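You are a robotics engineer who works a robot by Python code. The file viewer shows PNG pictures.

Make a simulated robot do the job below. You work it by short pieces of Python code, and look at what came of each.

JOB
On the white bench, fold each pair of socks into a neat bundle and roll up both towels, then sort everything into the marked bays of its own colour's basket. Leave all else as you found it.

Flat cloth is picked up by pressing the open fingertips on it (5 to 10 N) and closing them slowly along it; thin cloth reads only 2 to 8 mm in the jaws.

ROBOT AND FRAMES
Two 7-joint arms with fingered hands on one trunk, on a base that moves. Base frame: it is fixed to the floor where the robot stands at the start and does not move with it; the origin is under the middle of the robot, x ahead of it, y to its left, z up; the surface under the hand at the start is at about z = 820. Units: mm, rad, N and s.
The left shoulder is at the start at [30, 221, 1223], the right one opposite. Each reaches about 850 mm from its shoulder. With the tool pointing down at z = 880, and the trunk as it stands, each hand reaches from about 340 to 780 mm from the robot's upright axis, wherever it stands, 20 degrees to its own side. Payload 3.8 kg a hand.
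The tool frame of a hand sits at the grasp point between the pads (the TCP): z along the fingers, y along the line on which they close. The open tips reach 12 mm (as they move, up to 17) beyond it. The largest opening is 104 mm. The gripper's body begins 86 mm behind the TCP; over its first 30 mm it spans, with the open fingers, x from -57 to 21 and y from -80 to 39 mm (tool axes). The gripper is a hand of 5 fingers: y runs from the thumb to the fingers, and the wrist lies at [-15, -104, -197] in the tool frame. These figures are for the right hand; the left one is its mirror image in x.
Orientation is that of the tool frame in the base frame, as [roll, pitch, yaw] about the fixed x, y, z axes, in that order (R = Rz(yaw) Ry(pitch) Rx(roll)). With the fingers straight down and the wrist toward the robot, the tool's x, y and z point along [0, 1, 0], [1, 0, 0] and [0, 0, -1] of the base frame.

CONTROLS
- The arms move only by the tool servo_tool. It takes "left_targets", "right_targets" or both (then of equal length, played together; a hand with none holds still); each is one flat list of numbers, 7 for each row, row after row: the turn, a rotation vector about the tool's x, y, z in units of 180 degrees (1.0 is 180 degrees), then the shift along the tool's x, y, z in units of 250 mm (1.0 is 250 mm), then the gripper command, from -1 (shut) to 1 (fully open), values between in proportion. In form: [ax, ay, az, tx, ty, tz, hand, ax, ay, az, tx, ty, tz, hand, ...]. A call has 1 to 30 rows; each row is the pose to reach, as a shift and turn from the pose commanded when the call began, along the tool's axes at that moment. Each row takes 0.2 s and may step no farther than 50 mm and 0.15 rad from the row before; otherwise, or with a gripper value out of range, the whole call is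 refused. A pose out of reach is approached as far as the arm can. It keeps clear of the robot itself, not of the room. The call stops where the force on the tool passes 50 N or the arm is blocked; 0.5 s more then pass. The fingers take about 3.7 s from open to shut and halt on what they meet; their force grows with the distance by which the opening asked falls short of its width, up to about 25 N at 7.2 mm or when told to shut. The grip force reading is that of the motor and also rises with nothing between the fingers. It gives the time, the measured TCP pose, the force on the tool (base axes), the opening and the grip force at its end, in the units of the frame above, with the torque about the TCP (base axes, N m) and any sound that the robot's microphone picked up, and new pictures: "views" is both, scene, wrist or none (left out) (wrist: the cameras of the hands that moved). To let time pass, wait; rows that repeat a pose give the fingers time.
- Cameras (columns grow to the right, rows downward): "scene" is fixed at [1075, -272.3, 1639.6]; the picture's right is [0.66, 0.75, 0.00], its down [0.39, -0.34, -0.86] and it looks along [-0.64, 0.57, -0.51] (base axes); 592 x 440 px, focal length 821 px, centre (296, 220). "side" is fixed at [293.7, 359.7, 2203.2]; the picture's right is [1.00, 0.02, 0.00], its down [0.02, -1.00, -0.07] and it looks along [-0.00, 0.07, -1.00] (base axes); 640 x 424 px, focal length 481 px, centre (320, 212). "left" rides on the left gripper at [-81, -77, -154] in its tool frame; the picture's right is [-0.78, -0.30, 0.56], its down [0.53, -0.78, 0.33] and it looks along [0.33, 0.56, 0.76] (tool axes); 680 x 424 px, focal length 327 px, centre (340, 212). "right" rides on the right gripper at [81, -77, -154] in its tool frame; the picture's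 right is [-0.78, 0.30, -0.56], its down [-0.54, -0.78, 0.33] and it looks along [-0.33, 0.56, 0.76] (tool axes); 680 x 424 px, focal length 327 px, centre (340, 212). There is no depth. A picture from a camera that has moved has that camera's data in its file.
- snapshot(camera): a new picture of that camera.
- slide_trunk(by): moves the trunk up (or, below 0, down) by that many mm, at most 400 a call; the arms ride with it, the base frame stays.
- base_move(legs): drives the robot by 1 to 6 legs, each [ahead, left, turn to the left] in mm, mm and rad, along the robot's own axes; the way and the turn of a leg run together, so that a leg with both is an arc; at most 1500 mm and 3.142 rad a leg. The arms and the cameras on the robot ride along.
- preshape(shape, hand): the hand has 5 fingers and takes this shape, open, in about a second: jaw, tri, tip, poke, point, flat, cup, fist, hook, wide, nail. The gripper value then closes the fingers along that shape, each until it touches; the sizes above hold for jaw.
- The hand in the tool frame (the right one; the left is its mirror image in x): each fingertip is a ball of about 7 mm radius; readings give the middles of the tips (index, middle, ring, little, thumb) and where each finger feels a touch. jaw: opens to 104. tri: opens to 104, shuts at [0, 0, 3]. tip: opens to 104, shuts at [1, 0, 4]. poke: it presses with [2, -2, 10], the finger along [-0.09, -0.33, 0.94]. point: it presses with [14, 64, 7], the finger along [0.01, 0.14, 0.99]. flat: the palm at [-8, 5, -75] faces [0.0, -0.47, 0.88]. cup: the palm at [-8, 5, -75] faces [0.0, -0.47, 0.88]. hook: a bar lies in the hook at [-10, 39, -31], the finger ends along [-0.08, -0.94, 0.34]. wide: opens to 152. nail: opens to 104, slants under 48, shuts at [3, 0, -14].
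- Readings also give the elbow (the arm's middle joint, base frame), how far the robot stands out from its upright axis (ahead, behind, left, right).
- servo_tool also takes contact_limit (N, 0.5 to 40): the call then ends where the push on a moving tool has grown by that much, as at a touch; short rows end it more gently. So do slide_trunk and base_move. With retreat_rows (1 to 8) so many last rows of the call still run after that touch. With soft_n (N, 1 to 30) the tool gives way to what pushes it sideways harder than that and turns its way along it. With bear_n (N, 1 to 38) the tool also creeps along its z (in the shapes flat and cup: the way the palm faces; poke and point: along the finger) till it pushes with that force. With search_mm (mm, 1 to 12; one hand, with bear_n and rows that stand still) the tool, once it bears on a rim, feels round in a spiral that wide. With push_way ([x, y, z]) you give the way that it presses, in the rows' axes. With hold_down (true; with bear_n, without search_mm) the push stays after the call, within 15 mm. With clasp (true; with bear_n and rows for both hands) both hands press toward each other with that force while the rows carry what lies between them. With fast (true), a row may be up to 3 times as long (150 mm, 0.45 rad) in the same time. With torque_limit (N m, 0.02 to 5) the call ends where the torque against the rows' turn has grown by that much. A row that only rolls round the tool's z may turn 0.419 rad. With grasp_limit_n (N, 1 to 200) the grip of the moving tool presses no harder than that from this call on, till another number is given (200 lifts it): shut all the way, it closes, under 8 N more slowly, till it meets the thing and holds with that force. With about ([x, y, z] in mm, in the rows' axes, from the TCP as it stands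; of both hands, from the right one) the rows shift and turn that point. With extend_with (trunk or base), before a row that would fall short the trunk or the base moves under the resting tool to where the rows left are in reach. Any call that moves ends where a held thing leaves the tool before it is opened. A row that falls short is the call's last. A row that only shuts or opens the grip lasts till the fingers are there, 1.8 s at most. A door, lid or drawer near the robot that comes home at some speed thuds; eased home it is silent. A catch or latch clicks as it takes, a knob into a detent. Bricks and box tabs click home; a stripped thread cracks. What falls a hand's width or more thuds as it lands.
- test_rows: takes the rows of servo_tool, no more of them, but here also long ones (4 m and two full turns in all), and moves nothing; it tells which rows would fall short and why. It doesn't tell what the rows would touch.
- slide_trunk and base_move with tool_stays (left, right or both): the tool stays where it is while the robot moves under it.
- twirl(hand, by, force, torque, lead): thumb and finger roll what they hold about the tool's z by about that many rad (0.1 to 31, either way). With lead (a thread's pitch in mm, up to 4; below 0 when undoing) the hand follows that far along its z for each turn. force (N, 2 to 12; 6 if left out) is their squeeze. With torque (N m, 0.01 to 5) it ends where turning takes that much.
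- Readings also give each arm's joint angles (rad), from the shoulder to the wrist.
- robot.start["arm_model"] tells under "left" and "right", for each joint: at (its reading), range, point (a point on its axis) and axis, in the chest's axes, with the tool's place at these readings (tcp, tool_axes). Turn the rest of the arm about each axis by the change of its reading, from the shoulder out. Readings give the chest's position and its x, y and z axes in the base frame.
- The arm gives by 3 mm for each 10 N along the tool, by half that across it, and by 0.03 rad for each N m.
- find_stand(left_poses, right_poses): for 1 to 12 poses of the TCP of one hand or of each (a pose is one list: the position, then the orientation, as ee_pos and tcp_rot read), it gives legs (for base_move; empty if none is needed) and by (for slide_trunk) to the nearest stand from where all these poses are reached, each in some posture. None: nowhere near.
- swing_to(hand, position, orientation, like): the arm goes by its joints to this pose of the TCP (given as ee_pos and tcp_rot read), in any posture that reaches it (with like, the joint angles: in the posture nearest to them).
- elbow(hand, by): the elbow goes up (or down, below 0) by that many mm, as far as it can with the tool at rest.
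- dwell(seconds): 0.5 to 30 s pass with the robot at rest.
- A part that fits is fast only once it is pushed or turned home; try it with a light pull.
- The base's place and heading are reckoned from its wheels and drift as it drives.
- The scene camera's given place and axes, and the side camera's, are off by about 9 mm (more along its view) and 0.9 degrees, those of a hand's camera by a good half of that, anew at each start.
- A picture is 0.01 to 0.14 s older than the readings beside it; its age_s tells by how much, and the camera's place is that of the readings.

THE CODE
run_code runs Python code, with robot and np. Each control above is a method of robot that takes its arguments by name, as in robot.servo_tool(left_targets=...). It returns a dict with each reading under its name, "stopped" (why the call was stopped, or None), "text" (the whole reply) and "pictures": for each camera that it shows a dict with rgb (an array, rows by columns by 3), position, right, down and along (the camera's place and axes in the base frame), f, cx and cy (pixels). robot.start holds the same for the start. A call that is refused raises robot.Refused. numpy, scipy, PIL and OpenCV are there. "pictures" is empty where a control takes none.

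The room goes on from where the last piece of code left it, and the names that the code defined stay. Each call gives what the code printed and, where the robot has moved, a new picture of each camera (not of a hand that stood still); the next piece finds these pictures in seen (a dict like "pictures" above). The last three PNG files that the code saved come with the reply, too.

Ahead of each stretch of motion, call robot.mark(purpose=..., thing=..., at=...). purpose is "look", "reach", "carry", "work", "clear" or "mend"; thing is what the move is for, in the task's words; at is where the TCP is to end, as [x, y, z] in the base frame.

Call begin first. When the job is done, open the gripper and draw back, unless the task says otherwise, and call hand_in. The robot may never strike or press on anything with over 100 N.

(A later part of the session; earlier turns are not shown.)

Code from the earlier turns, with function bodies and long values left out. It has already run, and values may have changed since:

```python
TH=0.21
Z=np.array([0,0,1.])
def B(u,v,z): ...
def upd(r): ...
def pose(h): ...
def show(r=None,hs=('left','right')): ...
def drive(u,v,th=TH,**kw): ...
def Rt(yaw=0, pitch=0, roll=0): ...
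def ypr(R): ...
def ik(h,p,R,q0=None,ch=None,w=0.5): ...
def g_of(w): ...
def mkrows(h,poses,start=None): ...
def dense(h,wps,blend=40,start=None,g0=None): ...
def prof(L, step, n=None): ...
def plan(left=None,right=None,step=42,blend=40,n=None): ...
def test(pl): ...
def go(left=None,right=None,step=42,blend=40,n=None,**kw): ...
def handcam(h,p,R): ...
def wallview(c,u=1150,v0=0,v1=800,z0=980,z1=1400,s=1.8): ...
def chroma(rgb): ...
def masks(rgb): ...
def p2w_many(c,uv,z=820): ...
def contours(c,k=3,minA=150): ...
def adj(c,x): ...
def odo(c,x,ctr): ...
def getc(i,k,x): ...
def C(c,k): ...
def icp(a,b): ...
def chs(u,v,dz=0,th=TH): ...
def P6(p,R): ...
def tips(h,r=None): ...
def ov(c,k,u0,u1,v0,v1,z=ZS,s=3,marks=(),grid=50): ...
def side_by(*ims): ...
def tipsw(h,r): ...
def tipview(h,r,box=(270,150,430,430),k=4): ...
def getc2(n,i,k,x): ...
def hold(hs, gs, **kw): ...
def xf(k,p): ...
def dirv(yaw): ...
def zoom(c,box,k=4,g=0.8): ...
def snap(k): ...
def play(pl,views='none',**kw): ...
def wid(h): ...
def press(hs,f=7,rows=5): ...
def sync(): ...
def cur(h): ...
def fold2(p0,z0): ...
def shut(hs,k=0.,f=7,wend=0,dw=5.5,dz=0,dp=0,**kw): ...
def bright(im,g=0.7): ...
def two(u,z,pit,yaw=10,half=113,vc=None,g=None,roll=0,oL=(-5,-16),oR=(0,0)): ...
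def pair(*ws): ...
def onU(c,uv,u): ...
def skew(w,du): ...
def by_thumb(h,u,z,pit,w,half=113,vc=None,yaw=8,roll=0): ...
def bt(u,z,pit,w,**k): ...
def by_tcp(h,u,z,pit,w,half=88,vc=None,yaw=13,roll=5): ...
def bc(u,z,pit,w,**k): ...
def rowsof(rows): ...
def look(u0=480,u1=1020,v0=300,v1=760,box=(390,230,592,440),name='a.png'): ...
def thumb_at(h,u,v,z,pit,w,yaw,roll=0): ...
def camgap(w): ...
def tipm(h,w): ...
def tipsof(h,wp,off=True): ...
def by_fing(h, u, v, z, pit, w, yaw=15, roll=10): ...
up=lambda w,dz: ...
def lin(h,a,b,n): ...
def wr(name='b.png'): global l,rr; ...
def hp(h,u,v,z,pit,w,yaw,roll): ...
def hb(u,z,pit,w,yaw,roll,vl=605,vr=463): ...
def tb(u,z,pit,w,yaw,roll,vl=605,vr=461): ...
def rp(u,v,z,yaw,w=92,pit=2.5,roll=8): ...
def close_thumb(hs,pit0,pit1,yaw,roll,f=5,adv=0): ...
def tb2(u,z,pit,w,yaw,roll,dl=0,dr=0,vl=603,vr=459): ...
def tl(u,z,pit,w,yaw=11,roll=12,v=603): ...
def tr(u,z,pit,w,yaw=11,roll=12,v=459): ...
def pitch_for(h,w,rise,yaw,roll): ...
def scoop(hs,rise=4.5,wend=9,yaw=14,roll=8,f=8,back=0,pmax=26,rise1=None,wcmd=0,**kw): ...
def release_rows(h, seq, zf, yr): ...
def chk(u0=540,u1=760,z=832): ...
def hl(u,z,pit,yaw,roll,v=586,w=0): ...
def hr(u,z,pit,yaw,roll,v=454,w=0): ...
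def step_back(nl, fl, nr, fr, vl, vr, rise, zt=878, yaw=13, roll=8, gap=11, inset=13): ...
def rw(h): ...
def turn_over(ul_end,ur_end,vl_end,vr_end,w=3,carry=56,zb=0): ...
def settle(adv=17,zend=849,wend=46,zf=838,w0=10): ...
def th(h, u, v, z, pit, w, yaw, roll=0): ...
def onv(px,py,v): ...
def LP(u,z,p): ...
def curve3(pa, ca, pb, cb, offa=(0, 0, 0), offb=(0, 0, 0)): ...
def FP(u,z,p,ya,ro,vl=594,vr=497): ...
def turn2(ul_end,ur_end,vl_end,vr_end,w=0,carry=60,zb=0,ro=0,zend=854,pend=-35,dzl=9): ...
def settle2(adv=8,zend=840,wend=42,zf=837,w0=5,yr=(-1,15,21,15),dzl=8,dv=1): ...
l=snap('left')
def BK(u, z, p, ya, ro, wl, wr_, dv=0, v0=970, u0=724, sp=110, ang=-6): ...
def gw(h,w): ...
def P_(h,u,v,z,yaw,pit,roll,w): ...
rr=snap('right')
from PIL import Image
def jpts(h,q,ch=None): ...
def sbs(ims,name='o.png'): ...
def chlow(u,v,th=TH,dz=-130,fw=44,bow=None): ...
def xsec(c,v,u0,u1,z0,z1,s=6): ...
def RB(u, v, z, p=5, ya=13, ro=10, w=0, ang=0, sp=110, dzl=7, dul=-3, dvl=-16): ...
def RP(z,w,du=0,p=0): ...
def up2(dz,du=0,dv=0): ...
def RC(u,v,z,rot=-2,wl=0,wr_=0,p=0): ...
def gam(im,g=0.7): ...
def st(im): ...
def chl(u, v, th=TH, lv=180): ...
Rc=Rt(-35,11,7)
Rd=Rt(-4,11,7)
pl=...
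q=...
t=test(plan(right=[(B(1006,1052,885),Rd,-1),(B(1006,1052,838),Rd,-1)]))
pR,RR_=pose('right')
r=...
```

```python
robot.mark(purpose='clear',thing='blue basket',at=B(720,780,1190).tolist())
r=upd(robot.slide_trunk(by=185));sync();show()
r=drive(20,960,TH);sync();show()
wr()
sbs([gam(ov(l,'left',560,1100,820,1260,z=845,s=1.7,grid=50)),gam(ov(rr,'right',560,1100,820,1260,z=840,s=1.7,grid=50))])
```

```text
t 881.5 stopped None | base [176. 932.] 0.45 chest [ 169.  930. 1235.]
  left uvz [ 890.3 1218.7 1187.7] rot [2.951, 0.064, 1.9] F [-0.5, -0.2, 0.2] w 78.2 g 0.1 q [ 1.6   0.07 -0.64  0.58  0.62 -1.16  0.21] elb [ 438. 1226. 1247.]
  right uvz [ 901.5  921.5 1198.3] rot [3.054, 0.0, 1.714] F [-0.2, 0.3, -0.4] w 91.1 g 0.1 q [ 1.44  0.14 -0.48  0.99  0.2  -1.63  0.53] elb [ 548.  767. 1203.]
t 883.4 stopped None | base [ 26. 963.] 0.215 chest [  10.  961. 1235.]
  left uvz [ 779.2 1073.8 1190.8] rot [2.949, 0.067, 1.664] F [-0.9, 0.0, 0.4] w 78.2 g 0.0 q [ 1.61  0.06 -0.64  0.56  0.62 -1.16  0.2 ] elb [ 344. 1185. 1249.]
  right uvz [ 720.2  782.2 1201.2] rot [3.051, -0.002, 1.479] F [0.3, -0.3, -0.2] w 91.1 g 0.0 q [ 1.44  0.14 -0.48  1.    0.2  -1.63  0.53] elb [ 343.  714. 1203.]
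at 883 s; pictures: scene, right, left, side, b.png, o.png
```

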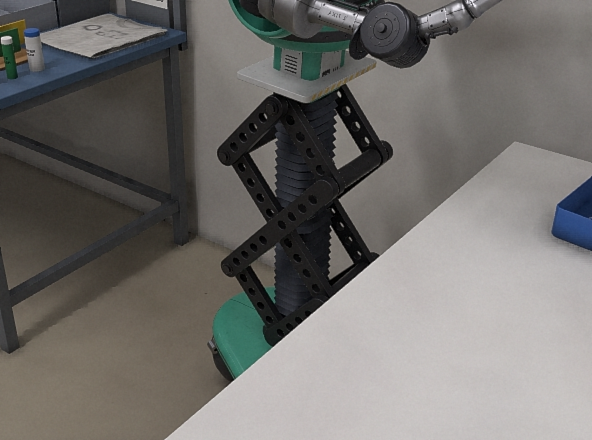

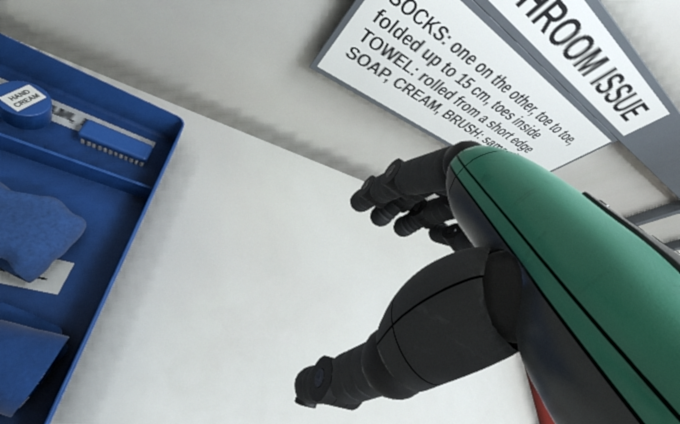

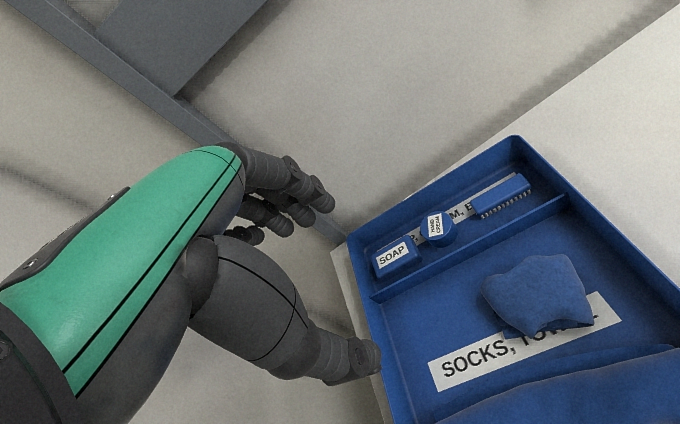

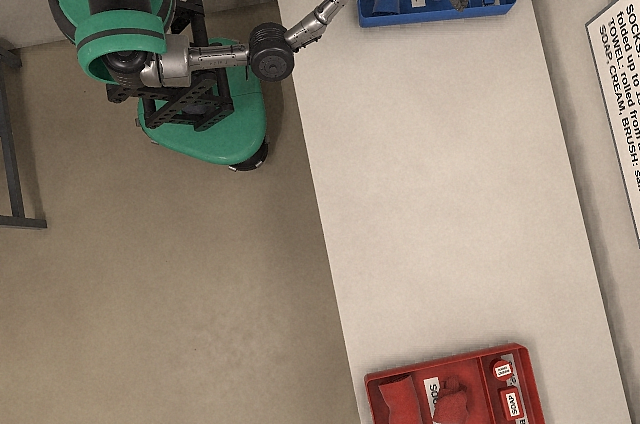

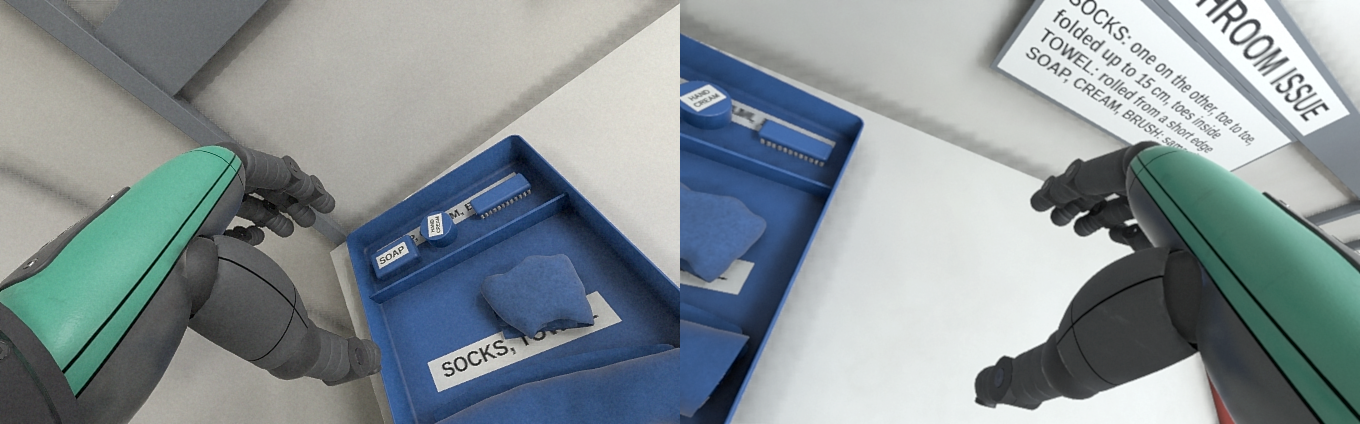

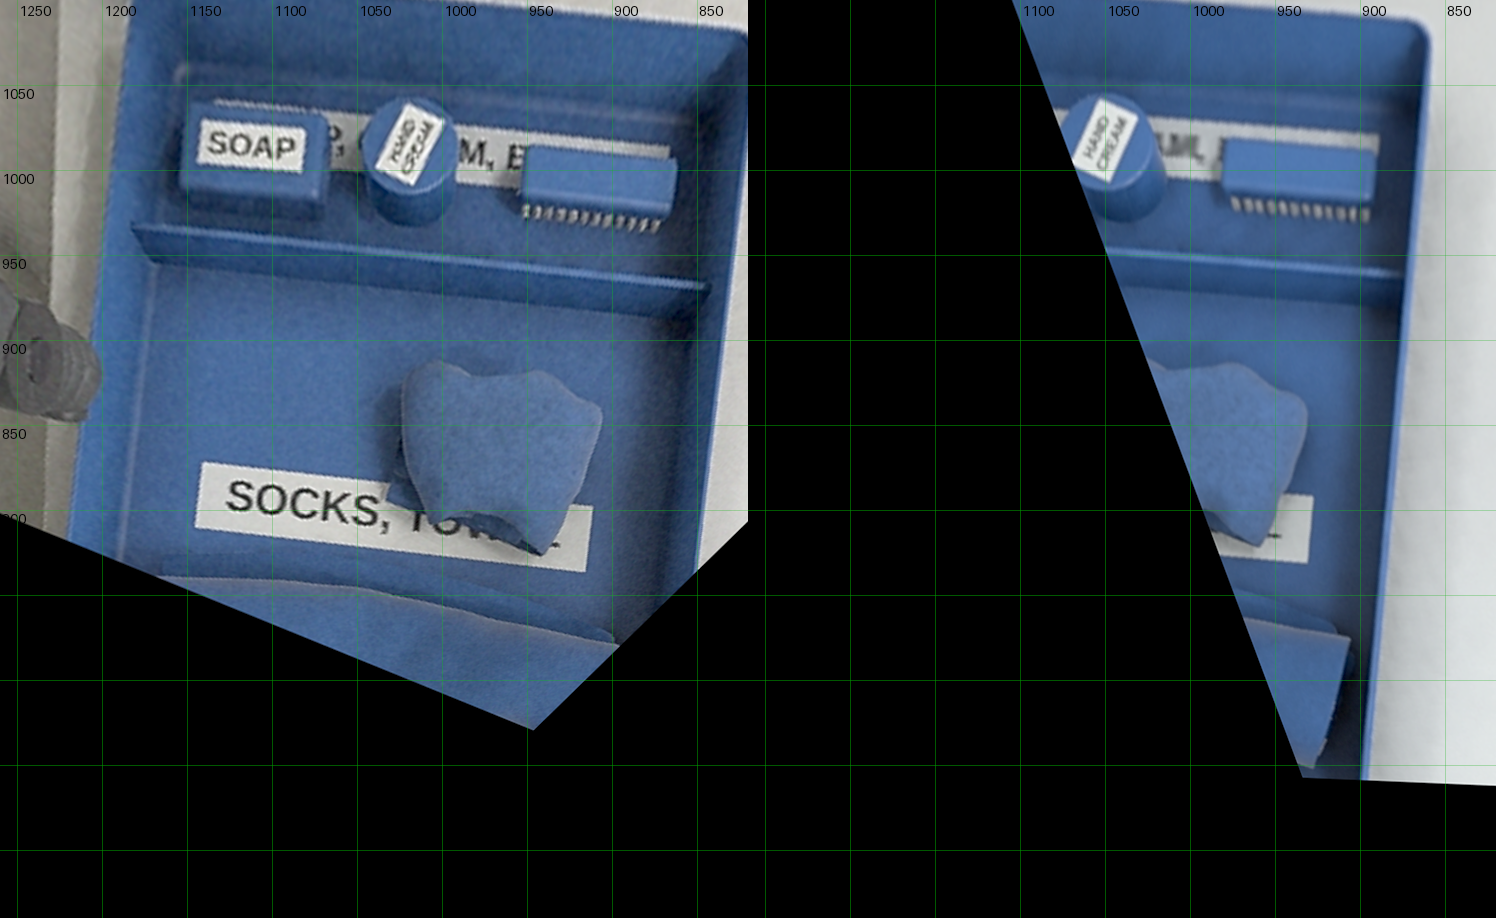

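```python
s0=robot.start['pictures'];print(s0.keys())
sd=snap('side');sc=snap('scene')
k0=s0.get('side')
if k0 is not None:
    sbs([Image.fromarray(k0['rgb']),Image.fromarray(sd['rgb'])],'o.png')
    sbs([ov(k0,'side',400,920,-300,-40,z=895,s=1.2,grid=20),ov(sd,'side',400,920,-300,-40,z=895,s=1.2,grid=20),ov(k0,'side',580,1100,780,960,z=895,s=1.2,grid=20),ov(sd,'side',580,1100,780,960,z=895,s=1.2,grid=20)],'o2.png')
sbs([Image.fromarray(s0['scene']['rgb']),Image.fromarray(sc['rgb'])],'o3.png')
```

```text
dict_keys(['scene', 'right', 'left', 'side'])
at 883 s; pictures: o.png, o2.png, o3.png
```

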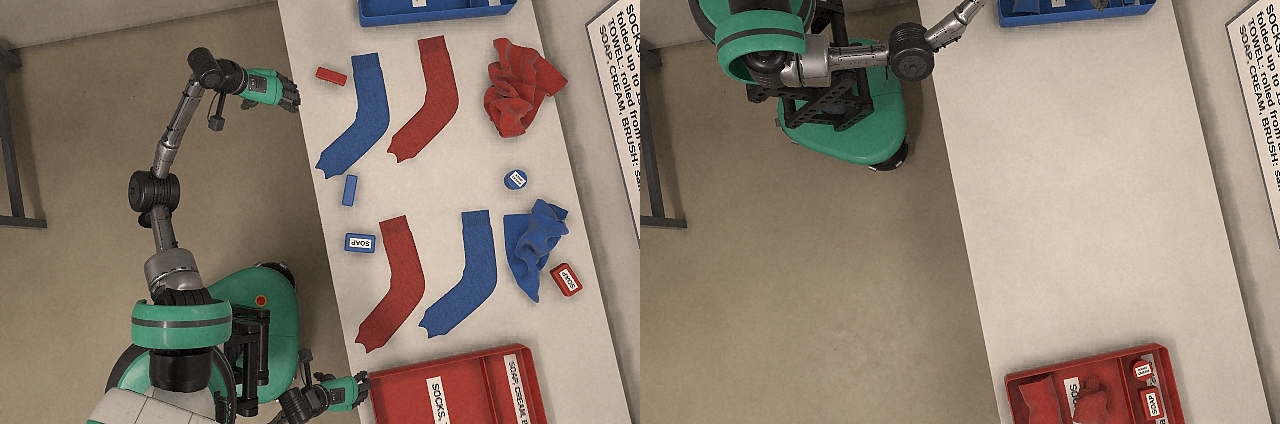

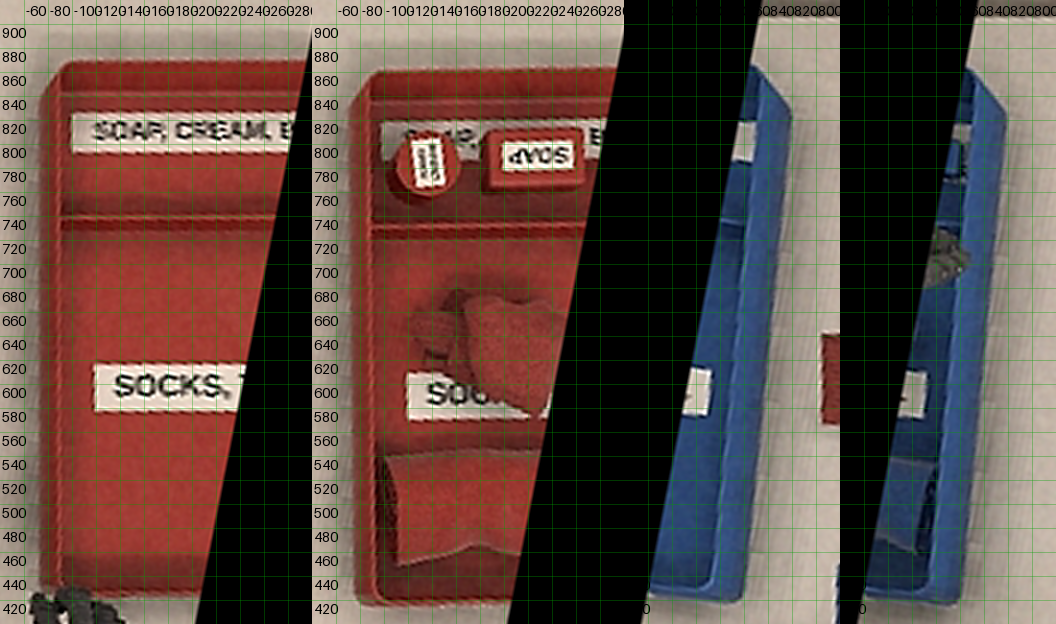

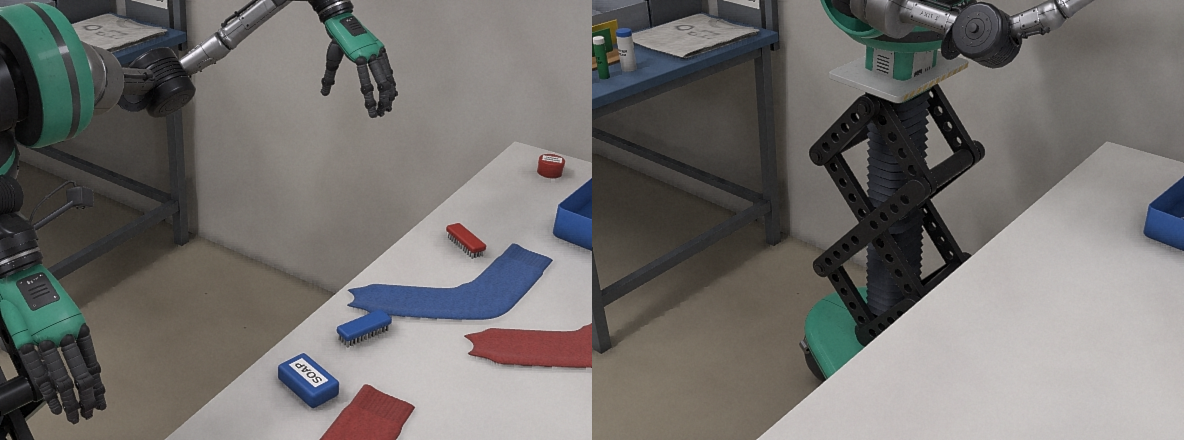

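Request:
hand_in()

```text
Handed in.
```

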